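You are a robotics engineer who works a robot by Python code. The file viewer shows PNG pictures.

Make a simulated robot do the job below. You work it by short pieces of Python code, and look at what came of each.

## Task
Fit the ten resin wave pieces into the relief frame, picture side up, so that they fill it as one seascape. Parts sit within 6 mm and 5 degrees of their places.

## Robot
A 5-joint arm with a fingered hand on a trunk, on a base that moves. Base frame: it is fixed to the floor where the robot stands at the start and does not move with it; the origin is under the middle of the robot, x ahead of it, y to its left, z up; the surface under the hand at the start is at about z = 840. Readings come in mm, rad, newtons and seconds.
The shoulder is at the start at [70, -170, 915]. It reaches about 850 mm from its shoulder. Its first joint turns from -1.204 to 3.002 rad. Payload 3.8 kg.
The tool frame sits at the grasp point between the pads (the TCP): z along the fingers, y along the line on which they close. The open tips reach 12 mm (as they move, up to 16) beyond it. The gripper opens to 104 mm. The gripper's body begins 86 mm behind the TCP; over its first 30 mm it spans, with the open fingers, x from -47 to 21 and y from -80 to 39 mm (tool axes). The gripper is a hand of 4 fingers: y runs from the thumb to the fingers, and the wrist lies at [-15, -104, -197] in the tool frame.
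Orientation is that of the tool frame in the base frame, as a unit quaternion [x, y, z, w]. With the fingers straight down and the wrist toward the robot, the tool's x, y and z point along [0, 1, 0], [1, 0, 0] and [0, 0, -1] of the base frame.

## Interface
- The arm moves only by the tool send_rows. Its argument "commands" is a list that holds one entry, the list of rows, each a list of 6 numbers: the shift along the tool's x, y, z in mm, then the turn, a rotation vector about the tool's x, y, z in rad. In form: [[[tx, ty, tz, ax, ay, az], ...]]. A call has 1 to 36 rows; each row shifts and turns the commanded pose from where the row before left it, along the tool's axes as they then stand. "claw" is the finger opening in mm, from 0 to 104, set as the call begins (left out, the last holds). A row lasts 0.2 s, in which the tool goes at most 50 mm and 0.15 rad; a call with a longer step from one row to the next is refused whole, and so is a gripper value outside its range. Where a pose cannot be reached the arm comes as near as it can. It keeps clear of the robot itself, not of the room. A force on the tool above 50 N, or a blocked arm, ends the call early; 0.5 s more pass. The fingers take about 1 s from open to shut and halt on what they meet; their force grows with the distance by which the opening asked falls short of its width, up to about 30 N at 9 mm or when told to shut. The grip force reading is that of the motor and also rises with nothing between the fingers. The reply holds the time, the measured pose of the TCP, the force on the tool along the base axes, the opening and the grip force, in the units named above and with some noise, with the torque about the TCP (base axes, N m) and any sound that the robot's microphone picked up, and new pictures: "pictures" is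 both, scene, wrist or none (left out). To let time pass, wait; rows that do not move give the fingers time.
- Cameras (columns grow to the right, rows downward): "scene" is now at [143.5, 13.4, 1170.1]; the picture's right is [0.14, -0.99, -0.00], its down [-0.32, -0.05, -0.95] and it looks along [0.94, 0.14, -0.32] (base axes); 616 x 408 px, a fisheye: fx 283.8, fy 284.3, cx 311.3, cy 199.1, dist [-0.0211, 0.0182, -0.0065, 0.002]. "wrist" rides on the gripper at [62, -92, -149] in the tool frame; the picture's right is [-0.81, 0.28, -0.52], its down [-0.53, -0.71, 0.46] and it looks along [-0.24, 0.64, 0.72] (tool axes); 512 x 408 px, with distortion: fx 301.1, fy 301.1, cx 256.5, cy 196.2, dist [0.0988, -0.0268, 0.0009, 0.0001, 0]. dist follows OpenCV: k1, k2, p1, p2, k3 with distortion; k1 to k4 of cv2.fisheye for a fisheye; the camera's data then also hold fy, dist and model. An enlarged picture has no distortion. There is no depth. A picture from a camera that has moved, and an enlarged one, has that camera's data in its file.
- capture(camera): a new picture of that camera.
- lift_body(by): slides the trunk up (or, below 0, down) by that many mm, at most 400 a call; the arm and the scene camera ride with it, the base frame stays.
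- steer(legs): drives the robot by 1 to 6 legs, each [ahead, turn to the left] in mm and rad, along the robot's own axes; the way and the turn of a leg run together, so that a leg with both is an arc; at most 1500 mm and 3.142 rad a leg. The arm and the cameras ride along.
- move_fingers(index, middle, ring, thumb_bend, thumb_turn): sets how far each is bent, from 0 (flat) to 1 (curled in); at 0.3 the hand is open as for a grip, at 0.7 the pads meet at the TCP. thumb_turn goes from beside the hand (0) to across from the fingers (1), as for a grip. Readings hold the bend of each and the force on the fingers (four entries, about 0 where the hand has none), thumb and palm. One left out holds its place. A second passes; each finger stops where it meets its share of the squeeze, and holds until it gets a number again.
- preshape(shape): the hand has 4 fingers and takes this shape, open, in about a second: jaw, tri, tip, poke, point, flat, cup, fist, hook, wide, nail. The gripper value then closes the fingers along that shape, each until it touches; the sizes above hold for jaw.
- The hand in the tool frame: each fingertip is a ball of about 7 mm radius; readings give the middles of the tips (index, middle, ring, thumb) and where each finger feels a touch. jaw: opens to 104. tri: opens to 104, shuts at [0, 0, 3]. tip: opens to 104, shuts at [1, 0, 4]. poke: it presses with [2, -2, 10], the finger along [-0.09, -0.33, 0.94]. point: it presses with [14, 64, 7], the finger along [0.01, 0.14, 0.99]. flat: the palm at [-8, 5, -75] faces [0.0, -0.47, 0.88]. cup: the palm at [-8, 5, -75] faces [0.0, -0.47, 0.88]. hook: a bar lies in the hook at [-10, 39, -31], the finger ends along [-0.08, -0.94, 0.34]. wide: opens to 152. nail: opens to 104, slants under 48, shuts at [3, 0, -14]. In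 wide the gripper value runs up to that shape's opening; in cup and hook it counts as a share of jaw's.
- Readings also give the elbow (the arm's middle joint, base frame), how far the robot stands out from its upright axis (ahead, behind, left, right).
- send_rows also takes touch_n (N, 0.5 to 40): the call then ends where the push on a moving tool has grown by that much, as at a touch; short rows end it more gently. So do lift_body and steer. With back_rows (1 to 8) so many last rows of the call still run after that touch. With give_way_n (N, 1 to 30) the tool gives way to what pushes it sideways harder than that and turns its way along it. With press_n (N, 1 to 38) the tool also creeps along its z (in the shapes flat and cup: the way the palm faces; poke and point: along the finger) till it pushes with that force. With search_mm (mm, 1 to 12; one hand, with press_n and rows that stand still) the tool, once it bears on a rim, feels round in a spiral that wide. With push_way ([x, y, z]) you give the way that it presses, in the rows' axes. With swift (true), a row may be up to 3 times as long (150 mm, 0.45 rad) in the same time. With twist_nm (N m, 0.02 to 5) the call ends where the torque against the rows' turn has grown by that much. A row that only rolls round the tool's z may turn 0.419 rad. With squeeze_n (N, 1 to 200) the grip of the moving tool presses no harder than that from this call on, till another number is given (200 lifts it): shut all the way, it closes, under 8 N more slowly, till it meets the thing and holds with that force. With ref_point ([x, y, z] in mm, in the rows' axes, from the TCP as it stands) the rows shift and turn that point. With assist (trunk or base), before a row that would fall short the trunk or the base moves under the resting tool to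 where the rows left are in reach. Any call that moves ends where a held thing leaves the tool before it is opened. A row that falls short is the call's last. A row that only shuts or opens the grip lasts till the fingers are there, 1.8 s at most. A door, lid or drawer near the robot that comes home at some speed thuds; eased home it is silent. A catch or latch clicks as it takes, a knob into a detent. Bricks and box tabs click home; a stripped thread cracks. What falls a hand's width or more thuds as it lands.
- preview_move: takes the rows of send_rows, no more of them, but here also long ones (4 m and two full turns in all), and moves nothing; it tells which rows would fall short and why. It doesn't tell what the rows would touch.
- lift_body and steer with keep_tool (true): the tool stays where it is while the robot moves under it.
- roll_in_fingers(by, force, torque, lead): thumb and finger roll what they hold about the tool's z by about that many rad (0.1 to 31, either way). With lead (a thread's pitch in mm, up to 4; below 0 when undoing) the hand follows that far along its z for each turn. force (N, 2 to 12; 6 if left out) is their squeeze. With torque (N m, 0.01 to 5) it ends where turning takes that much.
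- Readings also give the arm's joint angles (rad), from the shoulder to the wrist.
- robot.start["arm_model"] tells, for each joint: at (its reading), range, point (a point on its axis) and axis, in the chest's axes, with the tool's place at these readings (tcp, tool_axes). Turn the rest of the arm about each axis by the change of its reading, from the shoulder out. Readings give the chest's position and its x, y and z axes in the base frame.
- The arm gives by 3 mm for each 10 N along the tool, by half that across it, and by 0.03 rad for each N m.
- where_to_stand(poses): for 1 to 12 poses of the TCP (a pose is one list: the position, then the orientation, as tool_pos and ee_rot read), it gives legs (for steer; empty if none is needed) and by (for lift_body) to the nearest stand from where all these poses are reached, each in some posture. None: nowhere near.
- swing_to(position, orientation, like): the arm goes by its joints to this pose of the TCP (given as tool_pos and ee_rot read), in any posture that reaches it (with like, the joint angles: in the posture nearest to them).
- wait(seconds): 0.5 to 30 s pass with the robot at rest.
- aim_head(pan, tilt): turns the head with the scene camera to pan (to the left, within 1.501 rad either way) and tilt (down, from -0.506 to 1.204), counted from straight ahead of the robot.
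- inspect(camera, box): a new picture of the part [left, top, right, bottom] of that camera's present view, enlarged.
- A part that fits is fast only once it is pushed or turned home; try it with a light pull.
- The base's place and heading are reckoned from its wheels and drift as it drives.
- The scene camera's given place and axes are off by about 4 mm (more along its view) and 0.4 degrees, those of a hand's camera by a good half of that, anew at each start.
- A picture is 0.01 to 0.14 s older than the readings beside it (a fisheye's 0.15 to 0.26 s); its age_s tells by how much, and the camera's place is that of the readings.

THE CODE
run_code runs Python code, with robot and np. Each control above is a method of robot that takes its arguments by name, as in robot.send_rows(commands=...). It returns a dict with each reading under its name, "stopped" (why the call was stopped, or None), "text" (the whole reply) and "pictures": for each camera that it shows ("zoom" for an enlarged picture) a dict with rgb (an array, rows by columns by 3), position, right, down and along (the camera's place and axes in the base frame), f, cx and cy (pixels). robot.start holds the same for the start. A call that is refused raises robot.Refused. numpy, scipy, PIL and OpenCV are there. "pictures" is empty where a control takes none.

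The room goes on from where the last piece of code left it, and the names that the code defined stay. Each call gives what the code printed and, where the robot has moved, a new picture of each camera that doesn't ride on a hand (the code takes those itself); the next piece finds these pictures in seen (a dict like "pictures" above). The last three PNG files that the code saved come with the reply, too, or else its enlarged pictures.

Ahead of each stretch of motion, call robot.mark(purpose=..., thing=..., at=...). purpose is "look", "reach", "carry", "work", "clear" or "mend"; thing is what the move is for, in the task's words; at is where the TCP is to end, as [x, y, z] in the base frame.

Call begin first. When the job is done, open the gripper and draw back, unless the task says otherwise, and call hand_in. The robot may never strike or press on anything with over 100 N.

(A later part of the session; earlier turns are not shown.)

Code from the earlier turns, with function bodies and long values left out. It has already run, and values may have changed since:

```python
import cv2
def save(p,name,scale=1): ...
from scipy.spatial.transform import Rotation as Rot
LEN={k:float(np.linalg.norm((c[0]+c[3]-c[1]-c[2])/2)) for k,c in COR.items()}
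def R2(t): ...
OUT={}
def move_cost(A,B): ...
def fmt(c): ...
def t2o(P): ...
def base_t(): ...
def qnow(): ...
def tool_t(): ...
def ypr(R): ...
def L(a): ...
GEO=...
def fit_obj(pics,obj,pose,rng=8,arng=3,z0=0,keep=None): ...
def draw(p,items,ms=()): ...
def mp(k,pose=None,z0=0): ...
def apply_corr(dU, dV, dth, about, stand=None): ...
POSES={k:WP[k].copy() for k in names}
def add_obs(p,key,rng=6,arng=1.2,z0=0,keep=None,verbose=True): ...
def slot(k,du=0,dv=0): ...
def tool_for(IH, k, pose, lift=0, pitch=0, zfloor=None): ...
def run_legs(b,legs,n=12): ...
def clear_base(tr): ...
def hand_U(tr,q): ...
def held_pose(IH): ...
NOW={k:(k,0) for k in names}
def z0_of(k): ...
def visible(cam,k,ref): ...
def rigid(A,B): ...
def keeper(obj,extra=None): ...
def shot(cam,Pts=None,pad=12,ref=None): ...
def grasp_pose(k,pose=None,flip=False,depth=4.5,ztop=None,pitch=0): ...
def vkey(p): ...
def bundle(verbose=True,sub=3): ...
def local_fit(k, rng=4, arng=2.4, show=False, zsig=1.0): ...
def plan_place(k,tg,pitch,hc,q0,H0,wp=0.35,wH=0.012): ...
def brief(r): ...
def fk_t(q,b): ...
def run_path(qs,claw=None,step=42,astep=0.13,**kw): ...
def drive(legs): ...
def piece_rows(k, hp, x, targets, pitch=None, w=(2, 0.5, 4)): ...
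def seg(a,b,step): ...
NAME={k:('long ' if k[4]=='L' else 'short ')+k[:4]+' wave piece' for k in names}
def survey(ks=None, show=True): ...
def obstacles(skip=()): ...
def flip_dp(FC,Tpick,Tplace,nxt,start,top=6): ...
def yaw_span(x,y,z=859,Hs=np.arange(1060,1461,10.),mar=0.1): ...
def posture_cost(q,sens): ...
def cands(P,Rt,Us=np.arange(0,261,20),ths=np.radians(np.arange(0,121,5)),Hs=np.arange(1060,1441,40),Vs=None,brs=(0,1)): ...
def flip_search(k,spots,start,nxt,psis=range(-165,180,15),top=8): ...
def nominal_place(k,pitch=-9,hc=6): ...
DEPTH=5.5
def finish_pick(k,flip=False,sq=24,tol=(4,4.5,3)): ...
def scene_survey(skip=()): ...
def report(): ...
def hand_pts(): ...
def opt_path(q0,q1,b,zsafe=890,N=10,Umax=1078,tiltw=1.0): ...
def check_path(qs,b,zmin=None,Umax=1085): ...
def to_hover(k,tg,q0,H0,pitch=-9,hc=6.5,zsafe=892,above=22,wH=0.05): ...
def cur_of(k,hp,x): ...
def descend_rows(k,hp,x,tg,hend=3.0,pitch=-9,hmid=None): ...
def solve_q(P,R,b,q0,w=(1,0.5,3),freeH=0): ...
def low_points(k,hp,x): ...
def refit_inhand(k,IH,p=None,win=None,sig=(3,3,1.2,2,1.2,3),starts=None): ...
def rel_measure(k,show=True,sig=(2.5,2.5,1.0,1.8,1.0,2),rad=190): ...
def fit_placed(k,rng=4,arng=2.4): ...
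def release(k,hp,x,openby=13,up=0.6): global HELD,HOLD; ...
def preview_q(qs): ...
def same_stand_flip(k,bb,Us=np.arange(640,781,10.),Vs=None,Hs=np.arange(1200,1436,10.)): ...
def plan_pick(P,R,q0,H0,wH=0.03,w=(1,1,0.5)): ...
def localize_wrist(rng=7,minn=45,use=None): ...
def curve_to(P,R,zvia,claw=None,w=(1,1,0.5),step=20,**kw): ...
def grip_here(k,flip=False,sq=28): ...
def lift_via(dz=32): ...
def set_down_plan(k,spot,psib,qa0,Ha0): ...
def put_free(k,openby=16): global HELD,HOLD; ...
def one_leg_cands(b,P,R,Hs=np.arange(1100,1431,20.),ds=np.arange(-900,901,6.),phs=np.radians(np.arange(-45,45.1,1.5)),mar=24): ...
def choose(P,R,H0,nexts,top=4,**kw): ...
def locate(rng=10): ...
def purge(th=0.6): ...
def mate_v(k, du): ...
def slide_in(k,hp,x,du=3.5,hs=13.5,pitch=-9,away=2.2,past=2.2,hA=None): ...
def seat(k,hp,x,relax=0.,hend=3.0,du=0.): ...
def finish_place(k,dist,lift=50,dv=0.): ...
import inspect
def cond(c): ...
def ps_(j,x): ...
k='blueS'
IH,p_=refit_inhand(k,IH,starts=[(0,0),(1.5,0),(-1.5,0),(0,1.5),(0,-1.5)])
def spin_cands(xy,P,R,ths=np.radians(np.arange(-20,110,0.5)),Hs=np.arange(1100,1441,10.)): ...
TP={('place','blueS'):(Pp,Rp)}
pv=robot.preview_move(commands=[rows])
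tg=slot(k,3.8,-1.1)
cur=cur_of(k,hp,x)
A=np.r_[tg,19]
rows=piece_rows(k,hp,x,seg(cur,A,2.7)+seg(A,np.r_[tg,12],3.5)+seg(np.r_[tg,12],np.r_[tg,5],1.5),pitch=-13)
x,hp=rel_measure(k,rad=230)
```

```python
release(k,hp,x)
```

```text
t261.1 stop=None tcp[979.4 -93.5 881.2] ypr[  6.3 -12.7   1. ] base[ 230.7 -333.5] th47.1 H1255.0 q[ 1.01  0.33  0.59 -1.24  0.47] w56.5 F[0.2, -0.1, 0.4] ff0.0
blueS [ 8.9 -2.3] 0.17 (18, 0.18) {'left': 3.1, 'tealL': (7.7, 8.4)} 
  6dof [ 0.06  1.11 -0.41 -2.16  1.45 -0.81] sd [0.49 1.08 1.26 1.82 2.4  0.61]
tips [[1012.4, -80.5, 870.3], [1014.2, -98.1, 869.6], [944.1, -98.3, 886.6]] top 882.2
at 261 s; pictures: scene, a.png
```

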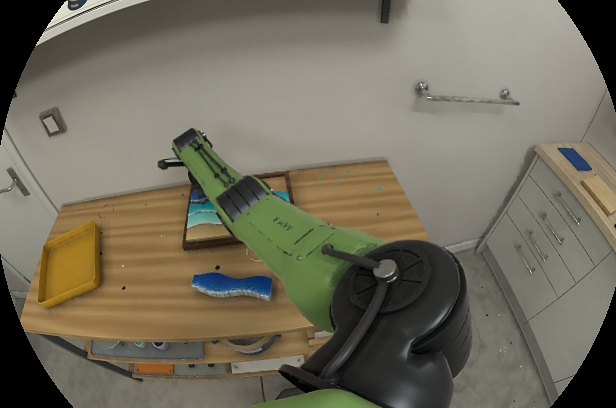

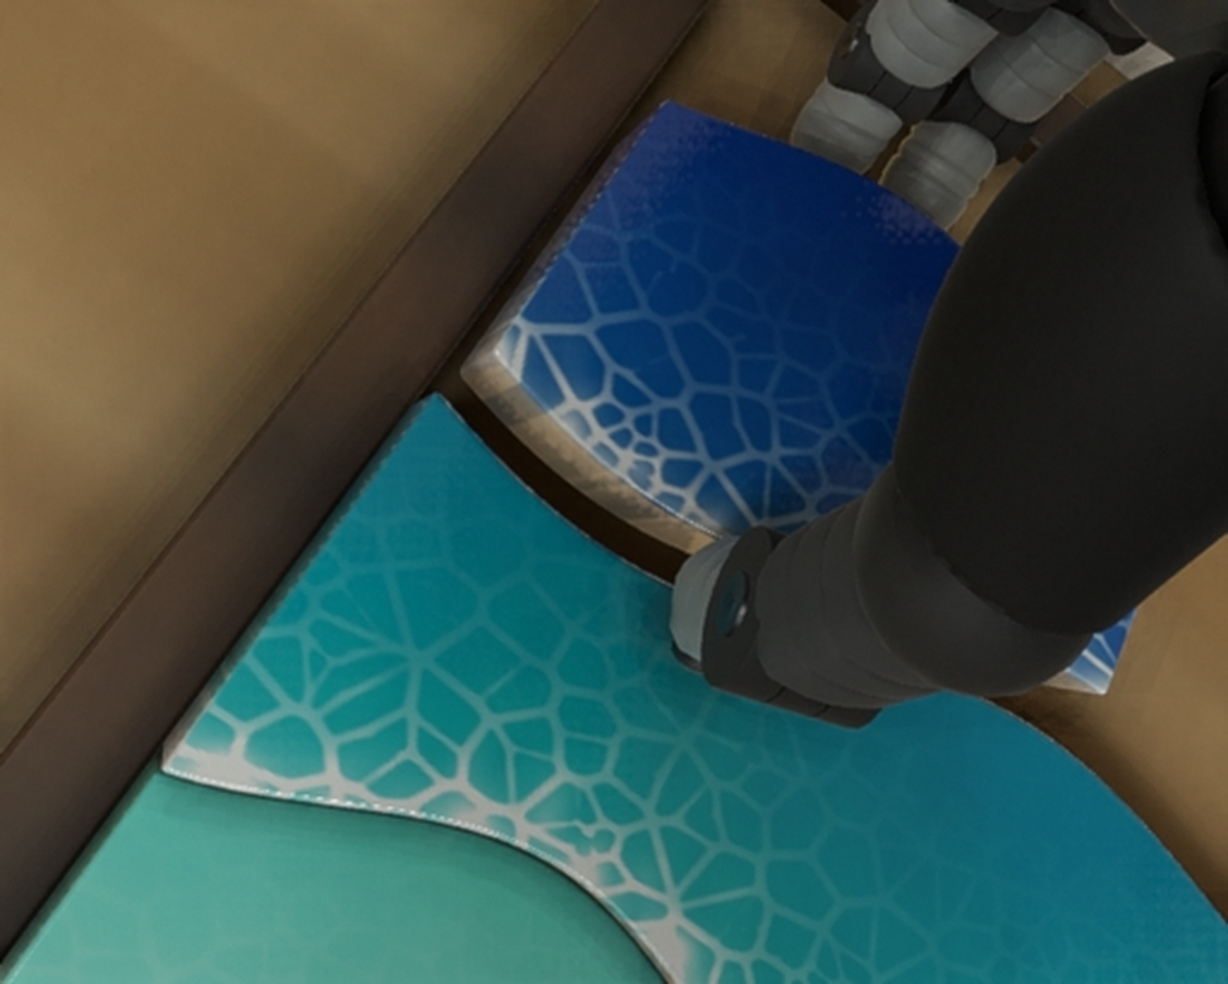

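```python
finish_place(k,12.5,lift=55,dv=1.8)
```

```text
t263.4 stop=None tcp[974.  -92.1 891.6] ypr[  6.2 -12.4   0.9] base[ 230.7 -333.6] th47.1 H1255.0 q[ 0.97  0.33  0.7  -1.31  0.48] w56.4 F[-0.9, 0.1, -0.2] ff0.1
t264.7 stop=None tcp[974.3 -91.2 945. ] ypr[  6.2 -12.3   0.8] base[ 230.4 -334. ] th47.1 H1310.5 q[ 0.97  0.33  0.7  -1.31  0.48] w56.5 F[-0.2, -0.1, 0.4] ff0.0
wrist 14 blueS@1 [ 1.  -2.2] 2.81 (30, 0.04)
sandL [0.5 0.4] 0.1 {'near': 0.3, 'left': 0.2, 'sandS': 1.3, 'mintL': (0.2, 0.4), 'mintS': (-0.2, 0.7)}
sandS [0.  0.2] 0.1 {'near': -0.1, 'right': 0.8, 'sandL': 1.3, 'mintL': (0.5, 0.9)}
mintL [0.8 0. ] -0.1 {'right': 0.4, 'sandL': (0.2, 0.4), 'sandS': (0.5, 0.9), 'mintS': 0.3, 'tealL': (-0.6, 0.2), 'tealS': (-0.2, 0.2)}
mintS [ 0.7 -0.5] 0.3 {'left': 0.8, 'sandL': (-0.2, 0.7), 'mintL': 0.3, 'tealL': (-0.4, 0.5)}
tealL [ 0.8 -0.6] -0.1 {'left': 1.0, 'mintL': (-0.6, 0.2), 'mintS': (-0.3, 0.5), 'tealS': 0.1, 'blueS': (-0.1, 4.4)}
tealS [0.8 0.3] 0.1 {'right': 0.7, 'mintL': (-0.2, 0.2), 'tealL': 0.1}
blueS [ 2.4 -1.8] 2.9 {'left': 1.8, 'tealL': (-0.1, 4.4)}
at 265 s; pictures: scene, a.png
```

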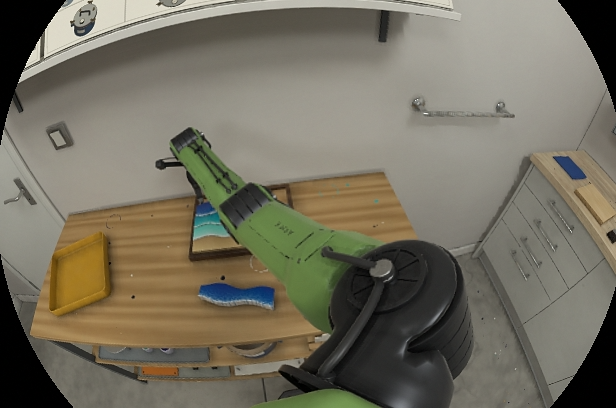

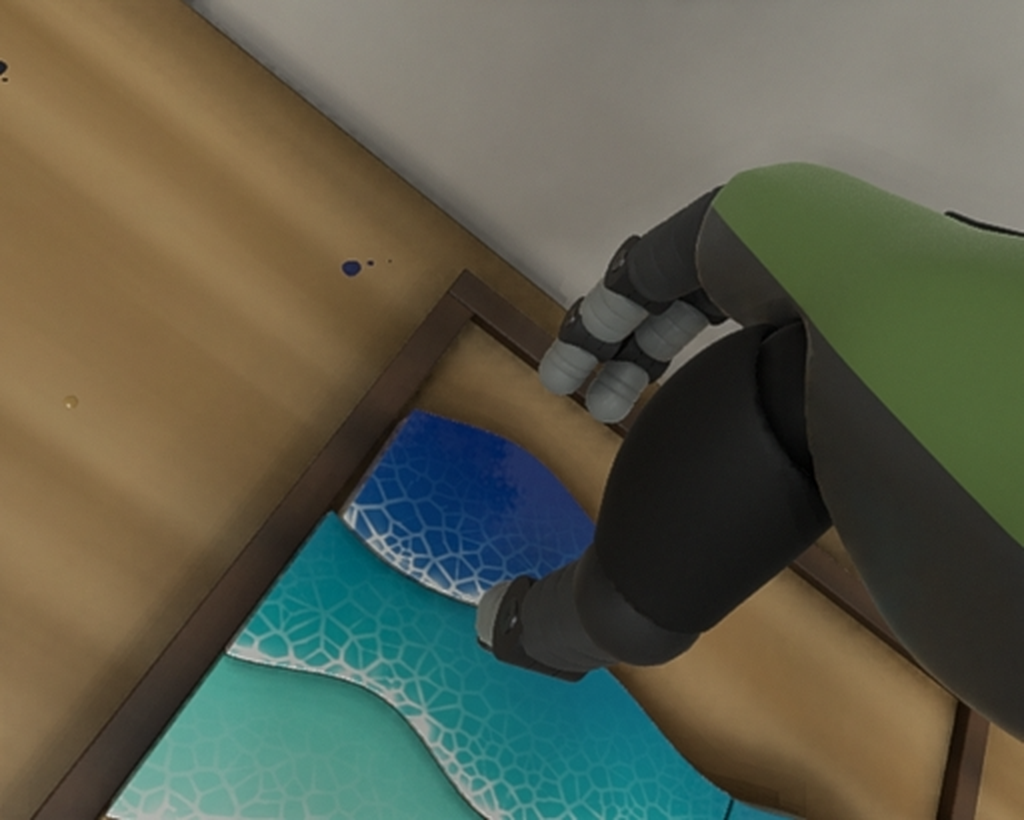

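```python
ref=shot('wrist'); P_,ok=visible('wrist',k,ref); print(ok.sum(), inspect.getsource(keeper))
p=shot('wrist',mp(k,POSES[NOW[k][0]],GEO['floor']),pad=8,ref=ref); p['rgb']=np.clip(p['rgb']*1.7,0,255).astype(np.uint8)
a=draw(p,[(k,POSES[NOW[k][0]],GEO['floor'])]); b_=draw(p,[(k,slot(k,1.0,-0.6),GEO['floor'])])
save(cv2.resize(np.concatenate([a,b_],1),None,fx=1.9,fy=1.9,interpolation=cv2.INTER_CUBIC),'a.png')
```

```text
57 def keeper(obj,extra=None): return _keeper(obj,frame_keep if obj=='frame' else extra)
at 265 s; pictures: a.png
```

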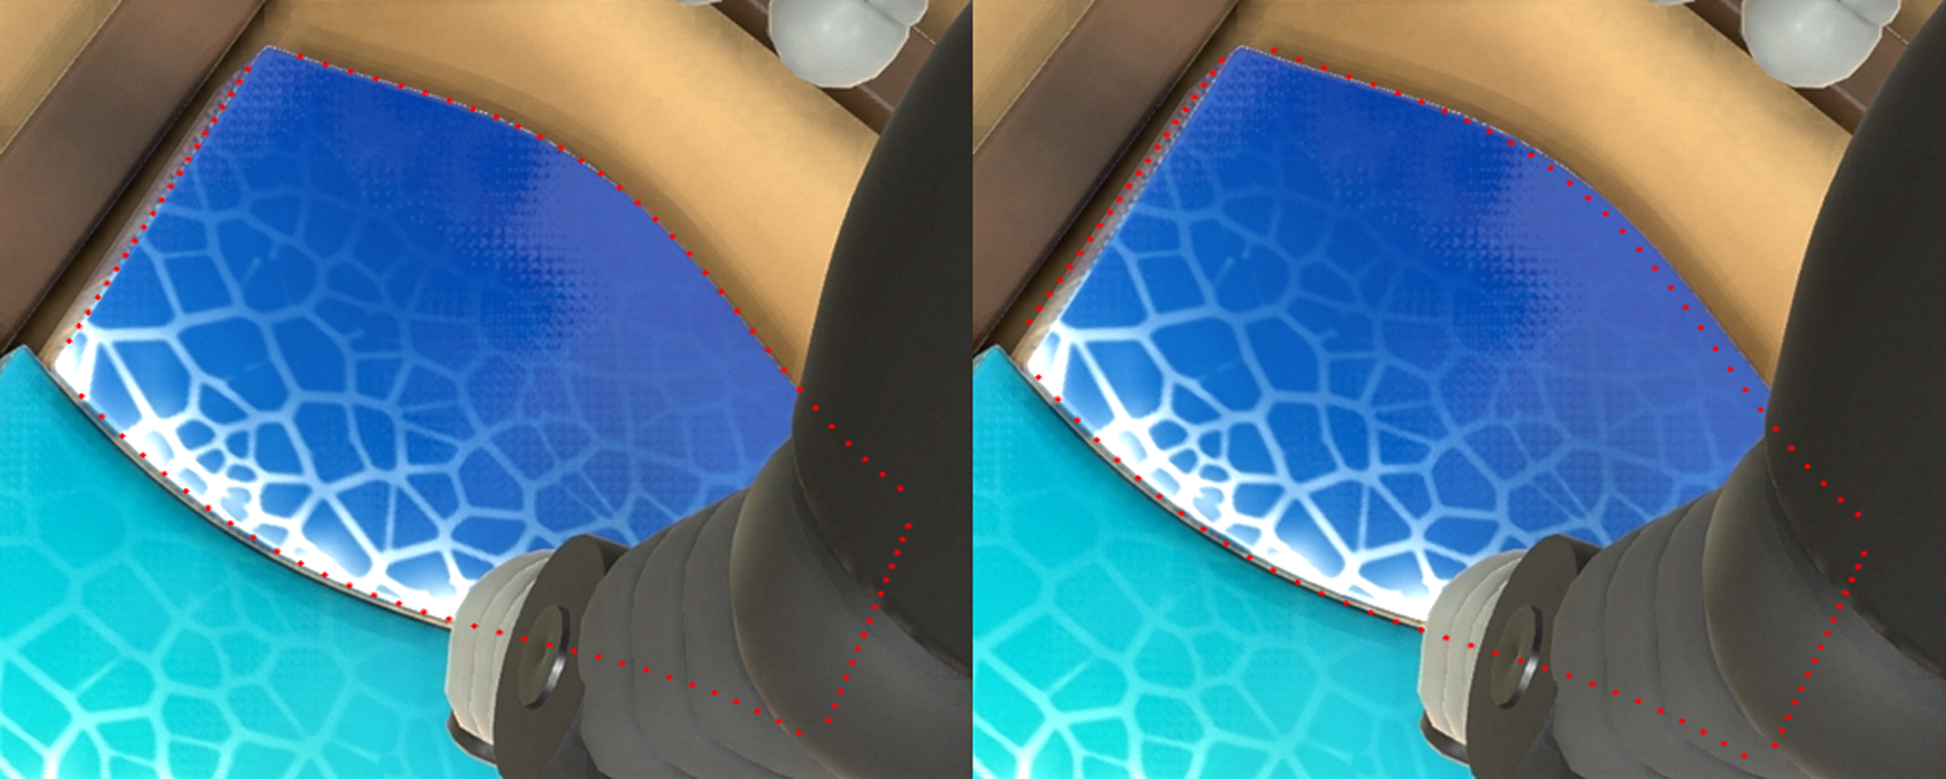

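```python
k='blueL'; P,R,w=grasp_pose(k,depth=DEPTH); print(P,ypr(R),w)
b=base_t()
C1=one_leg_cands(b,P,R,ds=np.arange(-300,60,4.),phs=np.radians(np.arange(-10,50,1.0)),Hs=np.arange(1100,1431,10.)); print(len(C1))
c1=np.abs(C1[:,11])/200+np.abs(C1[:,12])*3+np.abs(C1[:,3]-1270)/100+np.abs(C1[:,4:9]-qnow()).max(1)+C1[:,9]
Cn=cands(*nominal_place(k,pitch=-11),Us=np.arange(160,261,10),Hs=np.arange(1100,1341,20)); Cn=Cn[np.argsort(Cn[:,9])[:1500]]
M=move_cost(C1,Cn)+Cn[:,9]; t=M.min(1)
for i in np.argsort(c1+t)[:10]: print(f'{c1[i]:.1f}+{t[i]:.1f}',fmt(C1[i]),C1[i,11:].round(3),'->',fmt(Cn[M[i].argmin()]))
print()
for i in np.argsort(c1)[:6]: print(f'{c1[i]:.1f}+{t[i]:.1f}',fmt(C1[i]),C1[i,11:].round(3),'->',fmt(Cn[M[i].argmin()]))
```

```text
[ 666.37268851 -188.76654211  864.75510618] [-5.77636186 -0.          0.        ] 35.599999999997976
235
4.2+3.9 U137 V-521 th80 H1300 q[ 0.06  0.64  1.74 -1.74  1.48] cost0.1 sens0.00 [-212.343    0.576] -> U230 V-445 th40 H1300 q[ 0.89  0.26  0.7  -1.18  0.43] cost0.0 sens-0.02
4.3+3.8 U128 V-539 th80 H1280 q[ 0.14  0.64  1.71 -1.77  1.43] cost0.3 sens0.00 [-232.801    0.576] -> U230 V-448 th40 H1280 q[ 0.9   0.27  0.76 -1.25  0.43] cost0.0 sens-0.01
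4.2+3.9 U133 V-530 th80 H1290 q[ 0.11  0.64  1.71 -1.76  1.45] cost0.1 sens0.00 [-222.642    0.576] -> U230 V-448 th40 H1280 q[ 0.9   0.27  0.76 -1.25  0.43] cost0.0 sens-0.01
4.3+3.8 U162 V-463 th77 H1300 q[-0.08  0.64  1.93 -1.79  1.52] cost0.4 sens0.00 [-147.77     0.524] -> U240 V-408 th35 H1300 q[ 0.84  0.22  0.82 -1.24  0.38] cost0.0 sens-0.01
4.2+3.9 U123 V-554 th81 H1280 q[ 0.17  0.64  1.65 -1.76  1.42] cost0.2 sens0.00 [-248.401    0.593] -> U230 V-448 th40 H1280 q[ 0.9   0.27  0.76 -1.25  0.43] cost0.0 sens-0.01
4.0+4.1 U191 V-407 th77 H1320 q[-0.31  0.68  2.07 -1.76  1.66] cost0.1 sens0.00 [-84.394   0.524] -> U240 V-367 th30 H1320 q[ 0.84  0.18  0.76 -1.16  0.32] cost0.0 sens-0.01
4.2+3.9 U131 V-538 th81 H1300 q[ 0.09  0.64  1.69 -1.73  1.47] cost0.0 sens0.00 [-230.863    0.593] -> U240 V-447 th40 H1300 q[ 0.85  0.26  0.79 -1.23  0.44] cost0.0 sens-0.02
4.2+3.9 U152 V-484 th78 H1300 q[-0.03  0.64  1.86 -1.77  1.5 ] cost0.3 sens0.00 [-171.792    0.541] -> U230 V-407 th35 H1300 q[ 0.89  0.22  0.72 -1.19  0.37] cost0.0 sens-0.02
4.1+4.0 U170 V-449 th78 H1320 q[-0.18  0.66  1.95 -1.74  1.6 ] cost0.1 sens0.00 [-131.485    0.541] -> U230 V-407 th35 H1300 q[ 0.89  0.22  0.72 -1.19  0.37] cost0.0 sens-0.02
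4.2+4.0 U159 V-474 th79 H1320 q[-0.1   0.65  1.86 -1.73  1.56] cost0.0 sens0.00 [-159.963    0.559] -> U240 V-405 th35 H1320 q[ 0.84  0.22  0.75 -1.17  0.38] cost0.0 sens-0.02

3.8+4.5 U216 V-361 th77 H1320 q[-0.5   0.73  2.21 -1.75  1.8 ] cost0.1 sens0.00 [-30.959   0.524] -> U240 V-330 th25 H1320 q[ 0.86  0.14  0.73 -1.15  0.25] cost0.0 sens-0.01
3.9+4.7 U208 V-377 th78 H1330 q[-0.45  0.72  2.14 -1.72  1.78] cost0.0 sens0.00 [-49.319   0.541] -> U240 V-330 th25 H1320 q[ 0.86  0.14  0.73 -1.15  0.25] cost0.0 sens-0.01
3.9+4.7 U226 V-342 th79 H1330 q[-0.62  0.77  2.23 -1.7   1.92] cost0.0 sens0.00 [-9.762  0.559] -> U240 V-330 th25 H1320 q[ 0.86  0.14  0.73 -1.15  0.25] cost0.0 sens-0.01
4.0+4.4 U223 V-347 th76 H1310 q[-0.52  0.74  2.26 -1.77  1.8 ] cost0.4 sens0.00 [-15.225   0.506] -> U230 V-332 th25 H1300 q[ 0.91  0.14  0.7  -1.17  0.25] cost0.0 sens-0.01
4.0+4.1 U191 V-407 th77 H1320 q[-0.31  0.68  2.07 -1.76  1.66] cost0.1 sens0.00 [-84.394   0.524] -> U240 V-367 th30 H1320 q[ 0.84  0.18  0.76 -1.16  0.32] cost0.0 sens-0.01
4.0+4.3 U193 V-406 th78 H1330 q[-0.34  0.69  2.06 -1.72  1.7 ] cost0.0 sens0.00 [-82.084   0.541] -> U240 V-367 th30 H1320 q[ 0.84  0.18  0.76 -1.16  0.32] cost0.0 sens-0.01
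at 265 s; pictures: none, as the robot has not moved
```

```python
m=np.where((C1[:,3]==1310)&(C1[:,11]>-135)&(C1[:,11]<-50))[0]
for i in m: print(fmt(C1[i]),C1[i,11:].round(3))
i=m[np.argmin((c1+t)[m])]; g=C1[i]; legs=[[float(round(g[11],1)),float(round(g[12],4))]]; tr=run_legs(b,legs); print(legs,clear_base(tr),hand_U(tr,qnow()))
robot.mark(purpose='reach',thing=NAME[k],at=L(t2o(P)))
drive(legs); locate()
P,R,w=grasp_pose(k,depth=DEPTH)
plan_pick(P,R,g[4:9],base_t()[3],wH=5); plan_pick(P,R,g[4:9],base_t()[3],wH=0.01)
```

```text
U191 V-406 th76 H1310 q[-0.29  0.68  2.11 -1.79  1.64] cost0.4 sens0.00 [-83.78    0.506]
U172 V-443 th77 H1310 q[-0.17  0.66  1.98 -1.77  1.57] cost0.3 sens0.00 [-125.713    0.524]
[[-83.8, 0.5061]] 54.28984909618248 1036.2806759979132
t267.2 stop=None tcp[716.6 172.2 945.7] ypr[ 36.1 -12.4   0.8] base[ 189.4 -408. ] th76.8 H1309.6 q[ 0.97  0.33  0.7  -1.3   0.48] w56.5 F[-0.8, -0.1, 0.2] ff0.0
expected [ 190.8 -406.5] 76.1 settled by [-0.4 -0.3]
Traceback (most recent call last):
  File "code163", line 5, in <module>
    drive(legs); locate()
                 ~~~~~~^^
  File "code95", line 15, in locate
    d,th,a=rigid(np.concatenate([x for x,u in zip(A,use) if u]),np.concatenate([x for x,u in zip(B,use) if u]))
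                 ~~~~~~~~~~~~~~^^^^^^^^^^^^^^^^^^^^^^^^^^^^^^^^
ValueError: need at least one array to concatenate
at 267 s; pictures: scene
```

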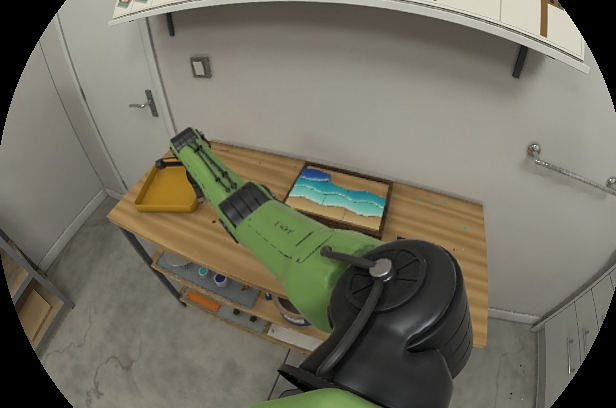

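```python
def locate(rng=8):
    A=[];B=[];pics=[]
    for cam in ('scene','wrist'):
        ref=shot(cam); n=0
        for k in sorted(NOW,key=lambda j:(NOW[j][1],-LEN[j])):
            P_,ok=visible(cam,k,ref); p0=POSES[NOW[k][0]]
            if cam=='scene' and (ok.mean()<(0.45 if NOW[k][1] else 0.6) or (NOW[k][1] and n>=3)): continue
            if cam=='wrist' and (ok.sum()<50 or np.linalg.norm(p0[:2]-tool_t()[0][:2])>300 or (NOW[k][1] and n>=3)): continue
            p=shot(cam,P_[ok],pad=10 if cam=='scene' else 22,ref=ref); ps,ms,inf=fit_obj([p],k,p0,rng,1.2,z0_of(k),keep=keeper(k))
            good=inf[1]<0.3 and inf[0]>0.6*ok.sum(); print(' ',cam,k,(ps-p0)[:2].round(1),np.degrees(ps-p0)[2].round(2),inf,'' if good else 'unused')
            if good: n+=1; pics.append((p,k)); o=OUT[k][::15]; A.append(o@R2(p0[2]).T+p0[:2]); B.append(o@R2(ps[2]).T+ps[:2])
    if not A: print('nothing to locate by'); save(shot('wrist'),'a.png'); return False
    use=np.ones(len(A),bool)
    for it in range(3):
        d,th,a=rigid(np.concatenate([x for x,u in zip(A,use) if u]),np.concatenate([x for x,u in zip(B,use) if u]))
        err=np.array([np.linalg.norm((x-a)@R2(th).T+a+d-y,axis=1).mean() for x,y in zip(A,B)])
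        if (err*use).max()>2.2 and use.sum()>2: use[(err*use).argmax()]=False
        else: break
    print('corr',d.round(1),np.degrees(th).round(2),'err',err.round(1)); apply_corr(d[0],d[1],th,a)
    for (p,k),u in zip(pics,use):
        if u: add_obs(p,NOW[k][0],rng=0,z0=z0_of(k),keep=keeper(k),verbose=False)
    bundle(False); b=base_t(); print('base',b[:2].round(1),np.degrees(b[2]).round(2),'clear',round(clear_base([b]))); save(shot('wrist'),'a.png'); return True
refs=shot('scene'); print({j:visible('scene',j,refs)[1].mean().round(2) for j in NOW})
locate(); report()
P,R,w=grasp_pose(k,depth=DEPTH)
plan_pick(P,R,g[4:9],base_t()[3],wH=5); plan_pick(P,R,g[4:9],base_t()[3],wH=0.01)
p=shot('scene',np.concatenate([mp(j,POSES[NOW[j][0]],GEO['floor']) for j in NOW if NOW[j][1]]),pad=14); save(cv2.resize(p['rgb'],None,fx=1.8,fy=1.8,interpolation=cv2.INTER_CUBIC),'a.png')
```

```text
{'blueL': np.float64(0.0), 'navyL': np.float64(0.0), 'navyS': np.float64(0.0), 'sandL': np.float64(0.0), 'sandS': np.float64(0.0), 'mintL': np.float64(0.0), 'mintS': np.float64(0.0), 'tealL': np.float64(0.27), 'tealS': np.float64(0.37), 'blueS': np.float64(0.97)}
  scene blueS [ 1.5 -3.8] -0.59 (100, 0.11) 
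corr [ 1.5 -3.8] -0.59 err [0.]
base [ 191.6 -411.9] 77.35 clear 59
sandL [0.5 0.4] 0.1 {'near': 0.3, 'left': 0.2, 'sandS': 1.3, 'mintL': (0.2, 0.4), 'mintS': (-0.3, 0.7)}
sandS [0.  0.2] 0.1 {'near': -0.1, 'right': 0.8, 'sandL': 1.3, 'mintL': (0.5, 0.9)}
mintL [0.8 0. ] -0.1 {'right': 0.4, 'sandL': (0.2, 0.4), 'sandS': (0.5, 0.9), 'mintS': 0.3, 'tealL': (-0.6, 0.2), 'tealS': (-0.2, 0.2)}
mintS [ 0.7 -0.5] 0.4 {'left': 0.8, 'sandL': (-0.3, 0.7), 'mintL': 0.3, 'tealL': (-0.4, 0.5)}
tealL [ 0.7 -0.6] -0.1 {'left': 1.0, 'mintL': (-0.6, 0.2), 'mintS': (-0.4, 0.5), 'tealS': 0.1, 'blueS': (-0.1, 4.3)}
tealS [0.8 0.3] 0.1 {'right': 0.7, 'mintL': (-0.2, 0.2), 'tealL': 0.1}
blueS [ 2.4 -1.8] 2.8 {'left': 1.8, 'tealL': (-0.1, 4.4)}
pick q [-0.3   0.69  2.1  -1.8   1.67] H 1309.6 left-over [-0.09 -0.63 -0.25]
pick q [-0.31  0.68  2.08 -1.76  1.67] H 1318.6 left-over [-0.   -0.01 -0.  ]
at 267 s; pictures: a.png
```

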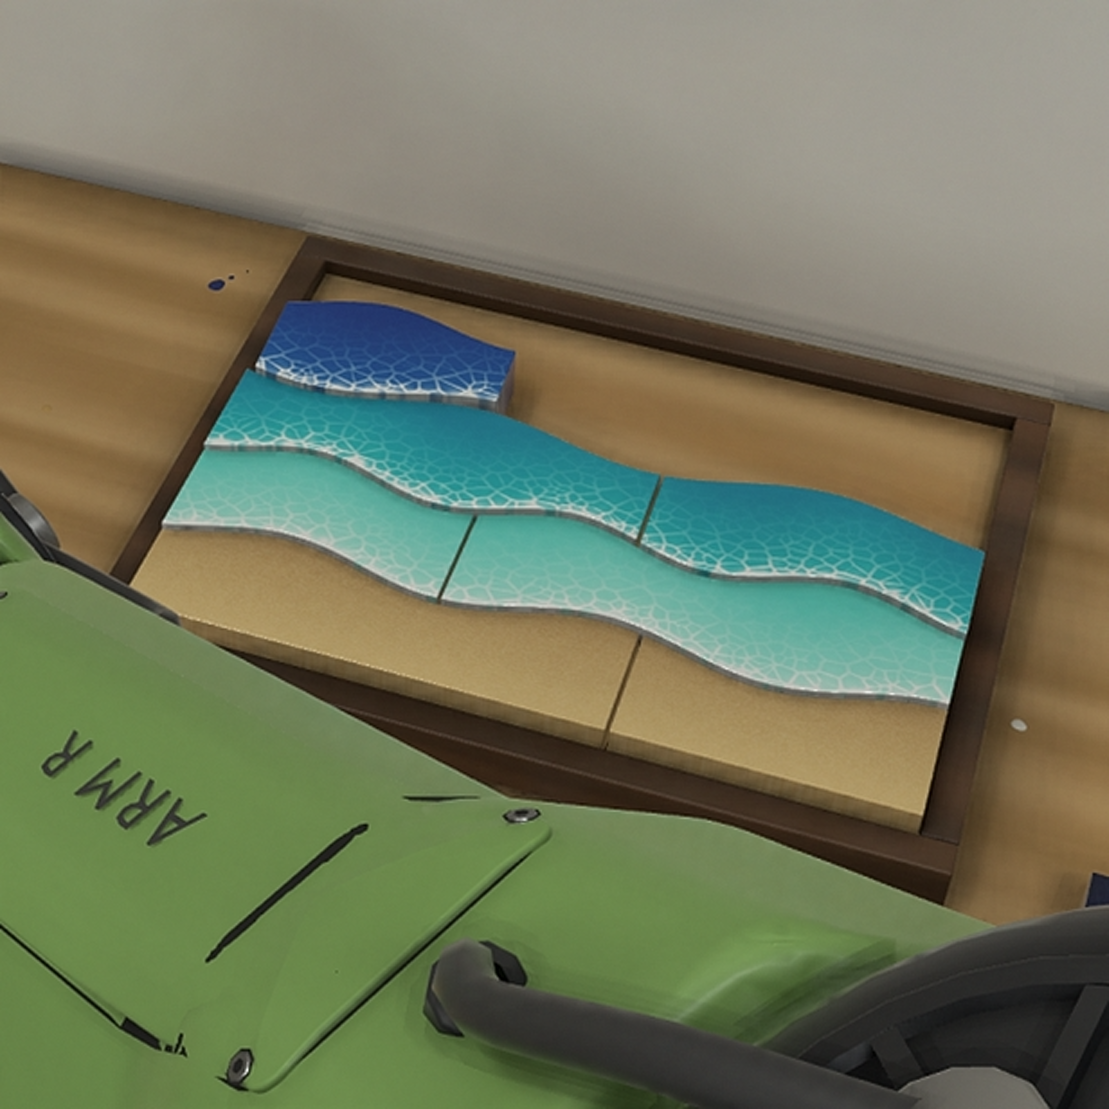

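```python
b=base_t(); qg,_=plan_pick(P,R,g[4:9],b[3],wH=5)
qh=solve_q(P+[0,0,38],R,b,qg,w=(1,1,1))[0]
qs=opt_path(qnow(),qh,b,zsafe=888,N=10); check_path(qs,b,882)
print(np.array([np.r_[fk_t(q,b)[0],ypr(fk_t(q,b)[1])] for q in qs]).round(0))
run_path(qs,claw=float(round(w+20)))
ps,ztop=local_fit(k,rng=8,show=True)
P2,R2_,w2=grasp_pose(k,ps,ztop=ztop,depth=DEPTH); pt,Rt=tool_t(); print(P2-pt, ypr(R2_), ypr(Rt))
```

```text
pick q [-0.3   0.69  2.1  -1.8   1.67] H 1309.6 left-over [-0.09 -0.63 -0.25]
path: lowest 888, farthest 797, tilt 12
[[ 712.  173.  945.   37.  -12.    1.]
 [ 718.  148.  934.   31.  -12.    1.]
 [ 721.  122.  924.   26.  -11.    0.]
 [ 723.   93.  916.   20.  -10.    0.]
 [ 723.   62.  910.   16.   -9.    0.]
 [ 720.   29.  906.   11.   -7.    0.]
 [ 716.   -5.  903.    7.   -6.    0.]
 [ 710.  -40.  901.    4.   -4.    0.]
 [ 702.  -76.  900.    1.   -2.    0.]
 [ 692. -113.  900.   -2.    0.    0.]
 [ 680. -151.  901.   -4.    2.   -0.]
 [ 666. -189.  903.   -6.    3.   -1.]]
t270.7 stop=None tcp[ 666.4 -189.1  902.2] ypr[-6.1  3.2 -0.7] base[ 192.9 -412. ] th77.4 H1310.6 q[-0.28  0.73  2.2  -1.92  1.66] w56.5 F[0.2, 0.2, 0.0] ff0.1
blueL seen at [ 1.4 -1.4] 0.4 dz -0.24 n 125 med 0.06
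[  0.81207204  -1.57111469 -37.68143038] [-5.37807688 -0.          0.        ] [-6.17968335  3.20774807 -0.60739603]
at 271 s; pictures: scene, a.png
```

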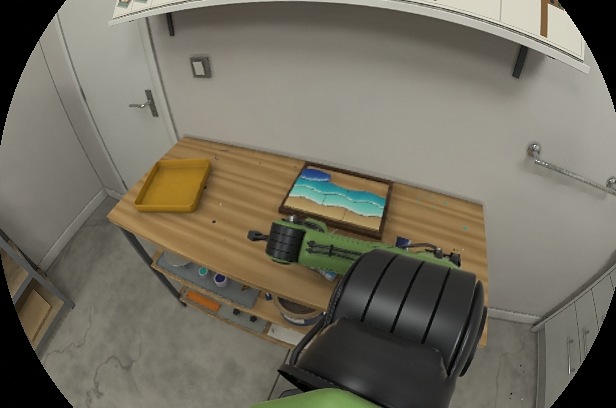

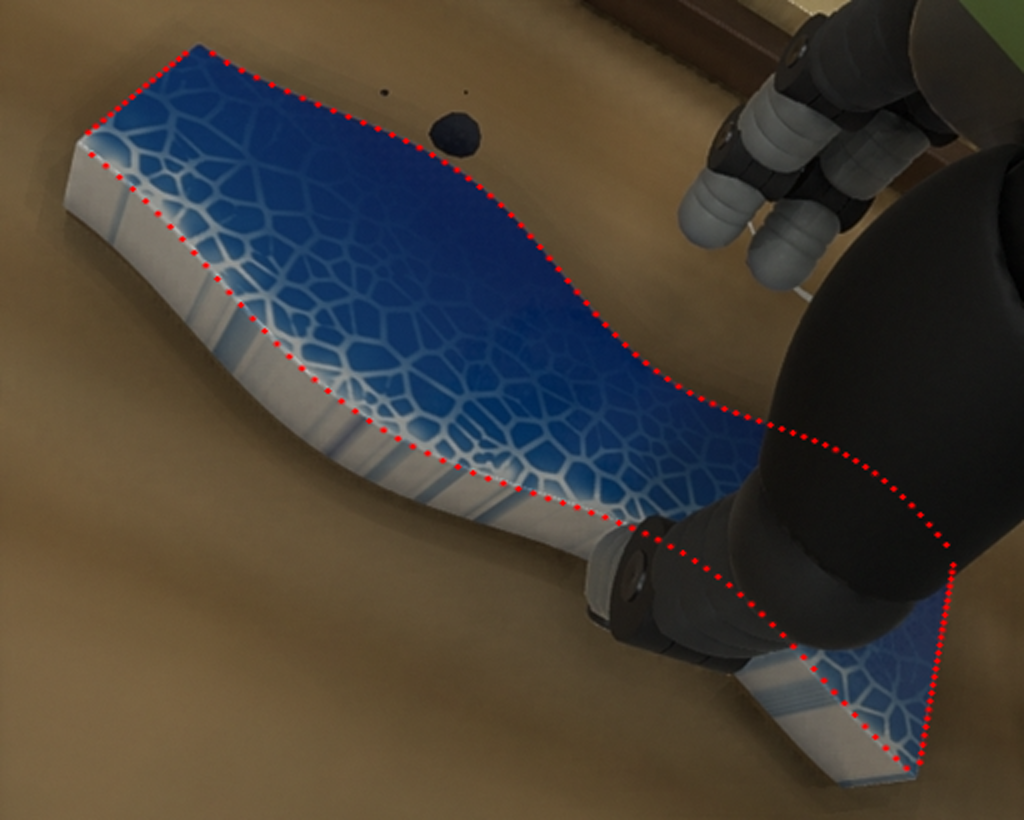

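```python
curve_to(P2+[0,0,0.3],R2_,zvia=P2[2]+22,step=12)
r=grip_here(k,sq=30)
```

```text
t272.2 stop=None tcp[ 666.9 -190.3  863.3] ypr[-5.8  0.5  0. ] base[ 193.  -411.9] th77.4 H1310.6 q[-0.31  0.69  2.1  -1.79  1.68] w56.5 F[0.0, 0.0, -0.4] ff0.1
blueL seen at [ 0.1 -0.4] 0.51 dz 0.29 n 119 med 0.09
left [ 0.6 -0.1  0.2]
t274.1 stop=None tcp[ 667.  -190.6  863.4] ypr[-6.   0.6  0.1] base[ 193.  -411.9] th77.4 H1310.6 q[-0.31  0.69  2.11 -1.79  1.68] w24.0 F[1.1, -1.1, 0.1] ff27.8
[16.0, 12.5, 0.0, 0.0, 28.6, 0.0] [[9.0, 17.8, 3.2], [-7.9, 15.9, 4.5], None, [0.1, -19.2, 3.2]]
blueL seen at [-2.7  0.1] 1.34 dz 0.34 n 116 med 0.07
in hand [11.4  0.9 -2.5] -4.5
at 274 s; pictures: scene, a.png
```

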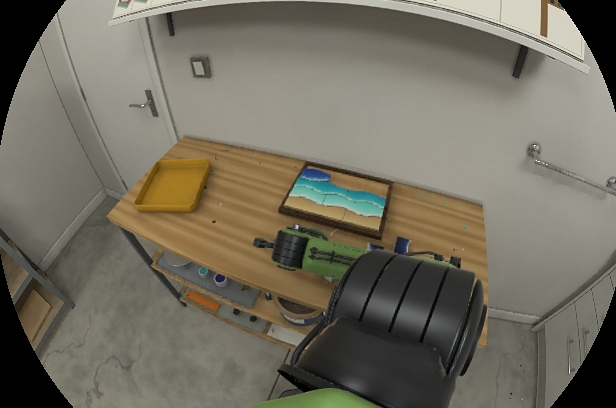

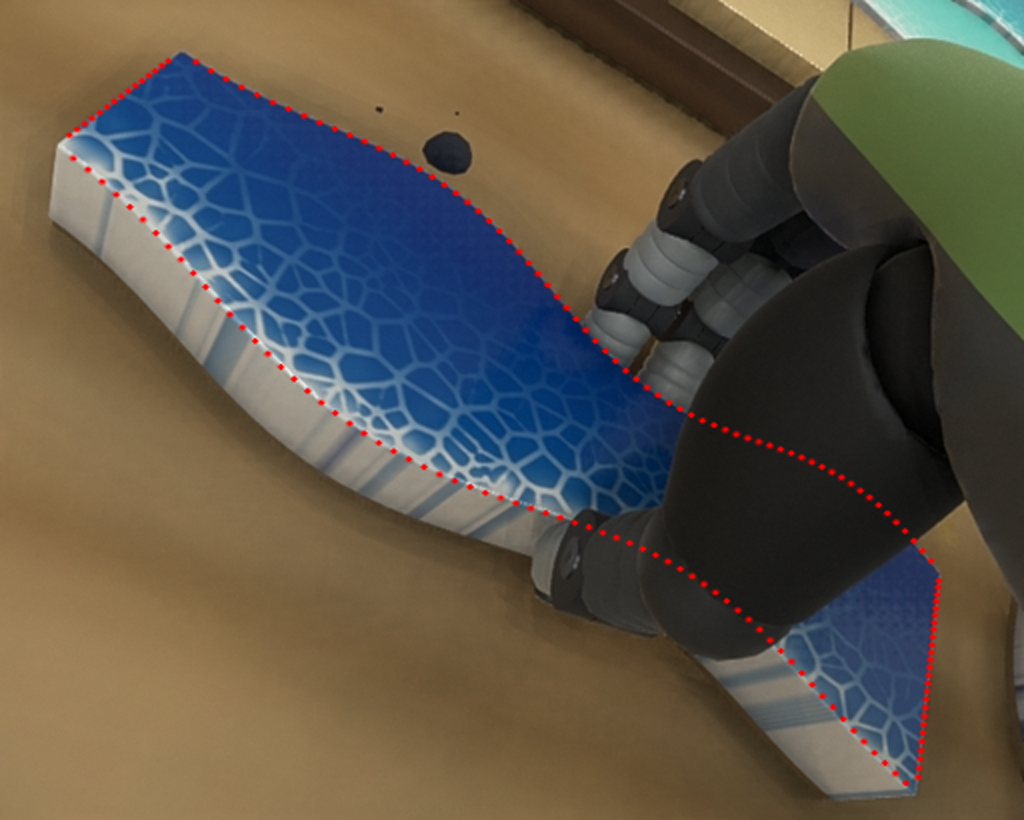

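```python
tg=slot(k,4.0,0)
robot.mark(purpose='carry',thing=NAME[k],at=L(t2o(tool_for(IH,k,tg,8,-11)[0])))
r=brief(robot.lift_body(by=62.0))
IH,p_=refit_inhand(k,IH,starts=[(0,0),(1.7,0),(-1.7,0),(3.4,0),(-3.4,0),(0,1.5),(0,-1.5)]); print(IH[1].round(1),Rot.from_matrix(held_pose(IH)[0]).as_euler('ZYX',degrees=True).round(1))
Pp,Rp=tool_for(IH,k,tg,8,-11); print(Pp,ypr(Rp)); b=base_t()
C1=one_leg_cands(b,Pp,Rp,ds=np.arange(-100,260,4.),phs=np.radians(np.arange(-75,-20,0.5)),Hs=np.arange(1160,1400,10.)); print(len(C1))
c1=np.abs(C1[:,11])/200+np.abs(C1[:,12])*3+np.abs(C1[:,3]-1320)/100+np.abs(C1[:,4:9]-qnow()).max(1)+C1[:,9]
Cn=cands(*TP['pick','navyS'],Us=np.arange(100,261,10),ths=np.radians(np.arange(0,111,2.5)),Hs=np.arange(1160,1441,20)); Cn=Cn[np.argsort(Cn[:,9])[:3000]]
M=move_cost(C1,Cn)+Cn[:,9]; t=M.min(1)
for i in np.argsort(c1+t)[:10]: print(f'{c1[i]:.1f}+{t[i]:.1f}',fmt(C1[i]),C1[i,11:].round(3),'->',fmt(Cn[M[i].argmin()]))
save(cv2.resize(draw(p_,[(k,held_pose(IH))]),None,fx=2,fy=2,interpolation=cv2.INTER_CUBIC),'a.png')
```

```text
t275.4 stop=None tcp[ 668.8 -191.2  924.9] ypr[-5.6  0.6 -0.2] base[ 192.1 -412.1] th77.4 H1372.1 q[-0.31  0.7   2.11 -1.79  1.67] w24.0 F[-0.4, -0.1, -1.7] ff27.6
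in hand change [ 0.13  0.37 -0.67 -2.09  0.69  0.01] sd [0.15 0.23 0.16 0.22 0.2  0.14] score 94 [(79, 0.16), (38, 0.21)]
[11.7  1.1 -1.8] [-10.1   0.6  -2.3]
[ 977.28913787 -265.71224513  887.4939752 ] [ 4.48927301 -9.43324593  3.00160956]
403
4.7+5.1 U217 V-378 th30 H1260 q[ 0.96  0.18  0.72 -1.22  0.34] cost0.0 sens0.00 [43.555 -0.829] -> U190 V-395 th40 H1260 q[-0.94  1.89  1.77  0.3   1.2 ] cost2.6 sens-0.52
4.7+5.2 U220 V-374 th29 H1260 q[ 0.95  0.17  0.74 -1.23  0.34] cost0.0 sens0.00 [48.374 -0.838] -> U190 V-395 th40 H1260 q[-0.94  1.89  1.77  0.3   1.2 ] cost2.6 sens-0.52
4.6+5.4 U221 V-373 th29 H1280 q[ 0.93  0.17  0.71 -1.18  0.34] cost0.0 sens0.00 [49.652 -0.838] -> U210 V-381 th40 H1280 q[-0.98  1.83  1.8   0.26  1.12] cost2.8 sens-0.69
4.6+5.4 U224 V-370 th29 H1280 q[ 0.92  0.17  0.73 -1.19  0.34] cost0.0 sens0.00 [54.567 -0.846] -> U220 V-361 th38 H1280 q[-0.98  1.84  1.81  0.27  1.1 ] cost3.0 sens-0.66
4.6+5.3 U223 V-371 th29 H1270 q[ 0.92  0.17  0.76 -1.22  0.33] cost0.0 sens0.00 [52.879 -0.846] -> U190 V-395 th40 H1260 q[-0.94  1.89  1.77  0.3   1.2 ] cost2.6 sens-0.52
4.7+5.2 U214 V-382 th30 H1260 q[ 0.98  0.19  0.69 -1.2   0.34] cost0.1 sens0.00 [38.951 -0.82 ] -> U190 V-395 th40 H1260 q[-0.94  1.89  1.77  0.3   1.2 ] cost2.6 sens-0.52
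4.7+5.3 U221 V-373 th29 H1270 q[ 0.95  0.17  0.7  -1.19  0.34] cost0.0 sens0.00 [49.899 -0.838] -> U190 V-395 th40 H1260 q[-0.94  1.89  1.77  0.3   1.2 ] cost2.6 sens-0.52
4.8+5.2 U223 V-371 th29 H1260 q[ 0.94  0.17  0.76 -1.24  0.33] cost0.0 sens0.00 [53.41  -0.846] -> U190 V-395 th40 H1260 q[-0.94  1.89  1.77  0.3   1.2 ] cost2.6 sens-0.52
4.6+5.4 U227 V-366 th28 H1280 q[ 0.91  0.16  0.75 -1.2   0.33] cost0.0 sens0.00 [59.706 -0.855] -> U230 V-369 th38 H1280 q[-0.98  1.84  1.85  0.23  1.1 ] cost3.0 sens-0.67
4.7+5.3 U218 V-377 th30 H1280 q[ 0.95  0.18  0.68 -1.16  0.34] cost0.1 sens0.00 [44.962 -0.829] -> U210 V-381 th40 H1280 q[-0.98  1.83  1.8   0.26  1.12] cost2.8 sens-0.69
at 275 s; pictures: scene, a.png
```

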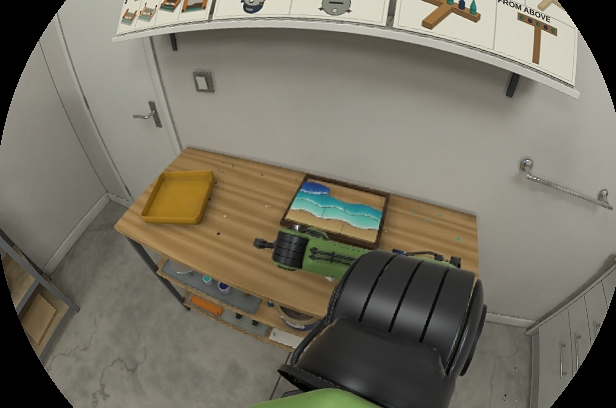

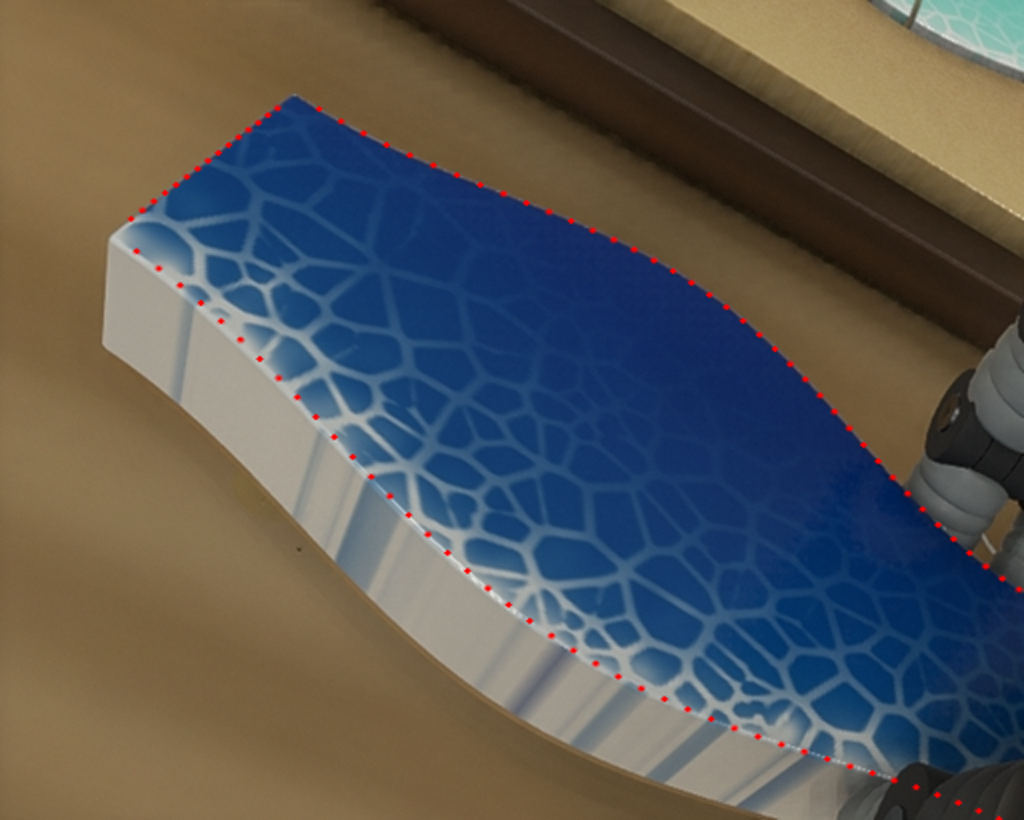

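```python
IHs=(IH[0]@Rot.from_rotvec(np.radians([-0.7,0,0])).as_matrix(),IH[1])
Pp,Rp=tool_for(IHs,k,tg,8,-11)
C1=one_leg_cands(b,Pp,Rp,ds=np.arange(0,100,4.),phs=np.radians(np.arange(-60,-35,0.25)),Hs=np.array([1280.])); i=np.abs(C1[:,0]-224).argmin(); g=C1[i]; print(fmt(g),g[11:])
legs=[[float(round(g[11],1)),float(round(g[12]*0.985,4))]]; tr=run_legs(b,legs); print(legs,clear_base(tr),hand_U(tr,qnow()))
drive(legs); locate()
IH,p_=refit_inhand(k,IH,starts=[(0,0),(-1.7,0),(0,1.5),(0,-1.5)]); print(IH[1].round(1),Rot.from_matrix(held_pose(IH)[0]).as_euler('ZYX',degrees=True).round(1))
for H0 in (1240,1260,1280,1300): plan_place(k,tg,-11,8,g[4:9],H0,wH=0.05)
```

```text
U224 V-370 th28 H1280 q[ 0.94  0.15  0.71 -1.17  0.33] cost0.0 sens0.00 [54.94727153 -0.86393798]
[[54.9, -0.851]] 52.93503261131548 819.2564854070627
t278.7 stop=None tcp[ 705.3 -579.7  925. ] ypr[-54.2   0.7  -0.1] base[ 224.9 -369.9] th28.6 H1371.8 q[-0.31  0.7   2.1  -1.79  1.67] w24.4 F[0.1, -0.1, -2.5] ff27.5
expected [ 224.2 -369.6] 28.6 settled by [-0.1 -0.2]
  scene navyL [0.7 3.4] 0.9 (149, 0.06) 
  scene navyS [1.8 4.1] 0.87 (130, 0.05) 
  scene mintL [-1.1  5.8] 1.0 (148, 0.18) 
corr [0.5 4.5] 0.84 err [0.3 0.1 0.4]
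base [ 223.7 -367.2] 27.74 clear 53
in hand change [ 0.45  0.7  -0.31 -0.65 -1.16 -1.39] sd [0.15 0.25 0.14 0.24 0.22 0.14] score 94 [(80, 0.18), (36, 0.05)]
[12.4  1.6 -1.5] [-61.   -0.5  -3. ]
place q [ 0.88  0.16  0.94 -1.3   0.31] H 1243.1 left-over [-0.4  -4.16 -0.05]
place q [ 0.87  0.16  0.89 -1.24  0.31] H 1263.8 left-over [-0.37 -3.9  -0.05]
place q [ 0.87  0.15  0.81 -1.17  0.31] H 1284.3 left-over [-0.34 -3.57 -0.04]
place q [ 0.88  0.15  0.72 -1.1   0.31] H 1304.9 left-over [-0.3  -3.13 -0.04]
at 279 s; pictures: scene, a.png
```

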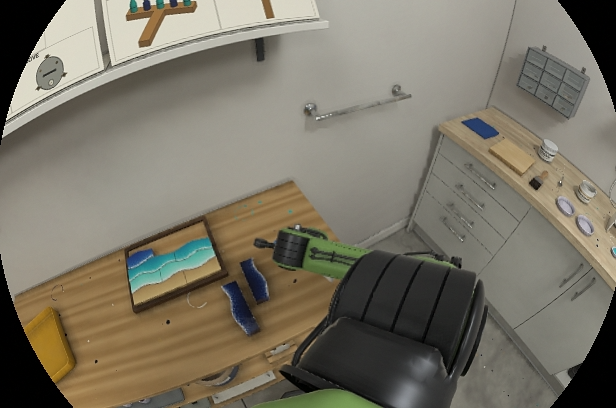

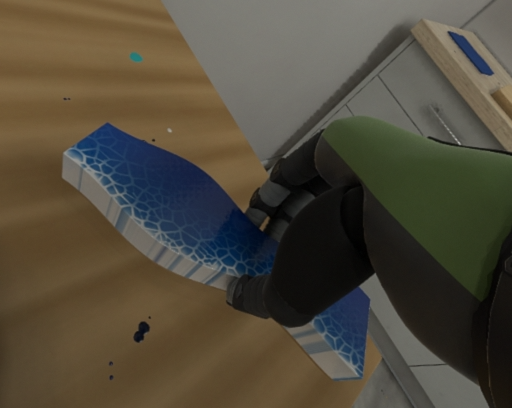

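```python
b=base_t(); Pp,Rp=tool_for(IH,k,tg,8,-12)
for dth in (0,0.8,1.2,1.6,2.0,2.5):
    q,p,R_,H,e=solve_q(Pp,Rp,np.r_[b[:2],b[2]+np.radians(dth),1290],g[4:9],w=(2,0.35,4),freeH=0.05); print(dth,q.round(2),round(H),e.round(2))
IH2,p_=refit_inhand(k,IH,starts=[(0,0)]); print(IH2[1].round(1))
save(np.zeros((8,8,3),np.uint8),'a.png')
```

```text
0 [ 0.89  0.15  0.74 -1.12  0.31] 1296 [-0.4  -4.1  -0.05]
0.8 [ 0.86  0.17  0.79 -1.12  0.32] 1298 [-0.49 -5.23 -0.06]
1.2 [ 0.84  0.18  0.81 -1.12  0.33] 1299 [-0.53 -5.8  -0.07]
1.6 [ 0.82  0.18  0.83 -1.12  0.33] 1300 [-0.56 -6.36 -0.07]
2.0 [ 0.81  0.19  0.85 -1.12  0.34] 1301 [-0.6  -6.91 -0.08]
2.5 [ 0.79  0.2   0.88 -1.12  0.34] 1302 [-0.64 -7.6  -0.08]
in hand change [-0.12 -0.2   0.09  0.19  0.13  0.02] sd [0.14 0.24 0.14 0.23 0.21 0.14] score 94 [(80, 0.18), (39, 0.13)]
[12.2  1.4 -1.6]
at 279 s; pictures: a.png
```

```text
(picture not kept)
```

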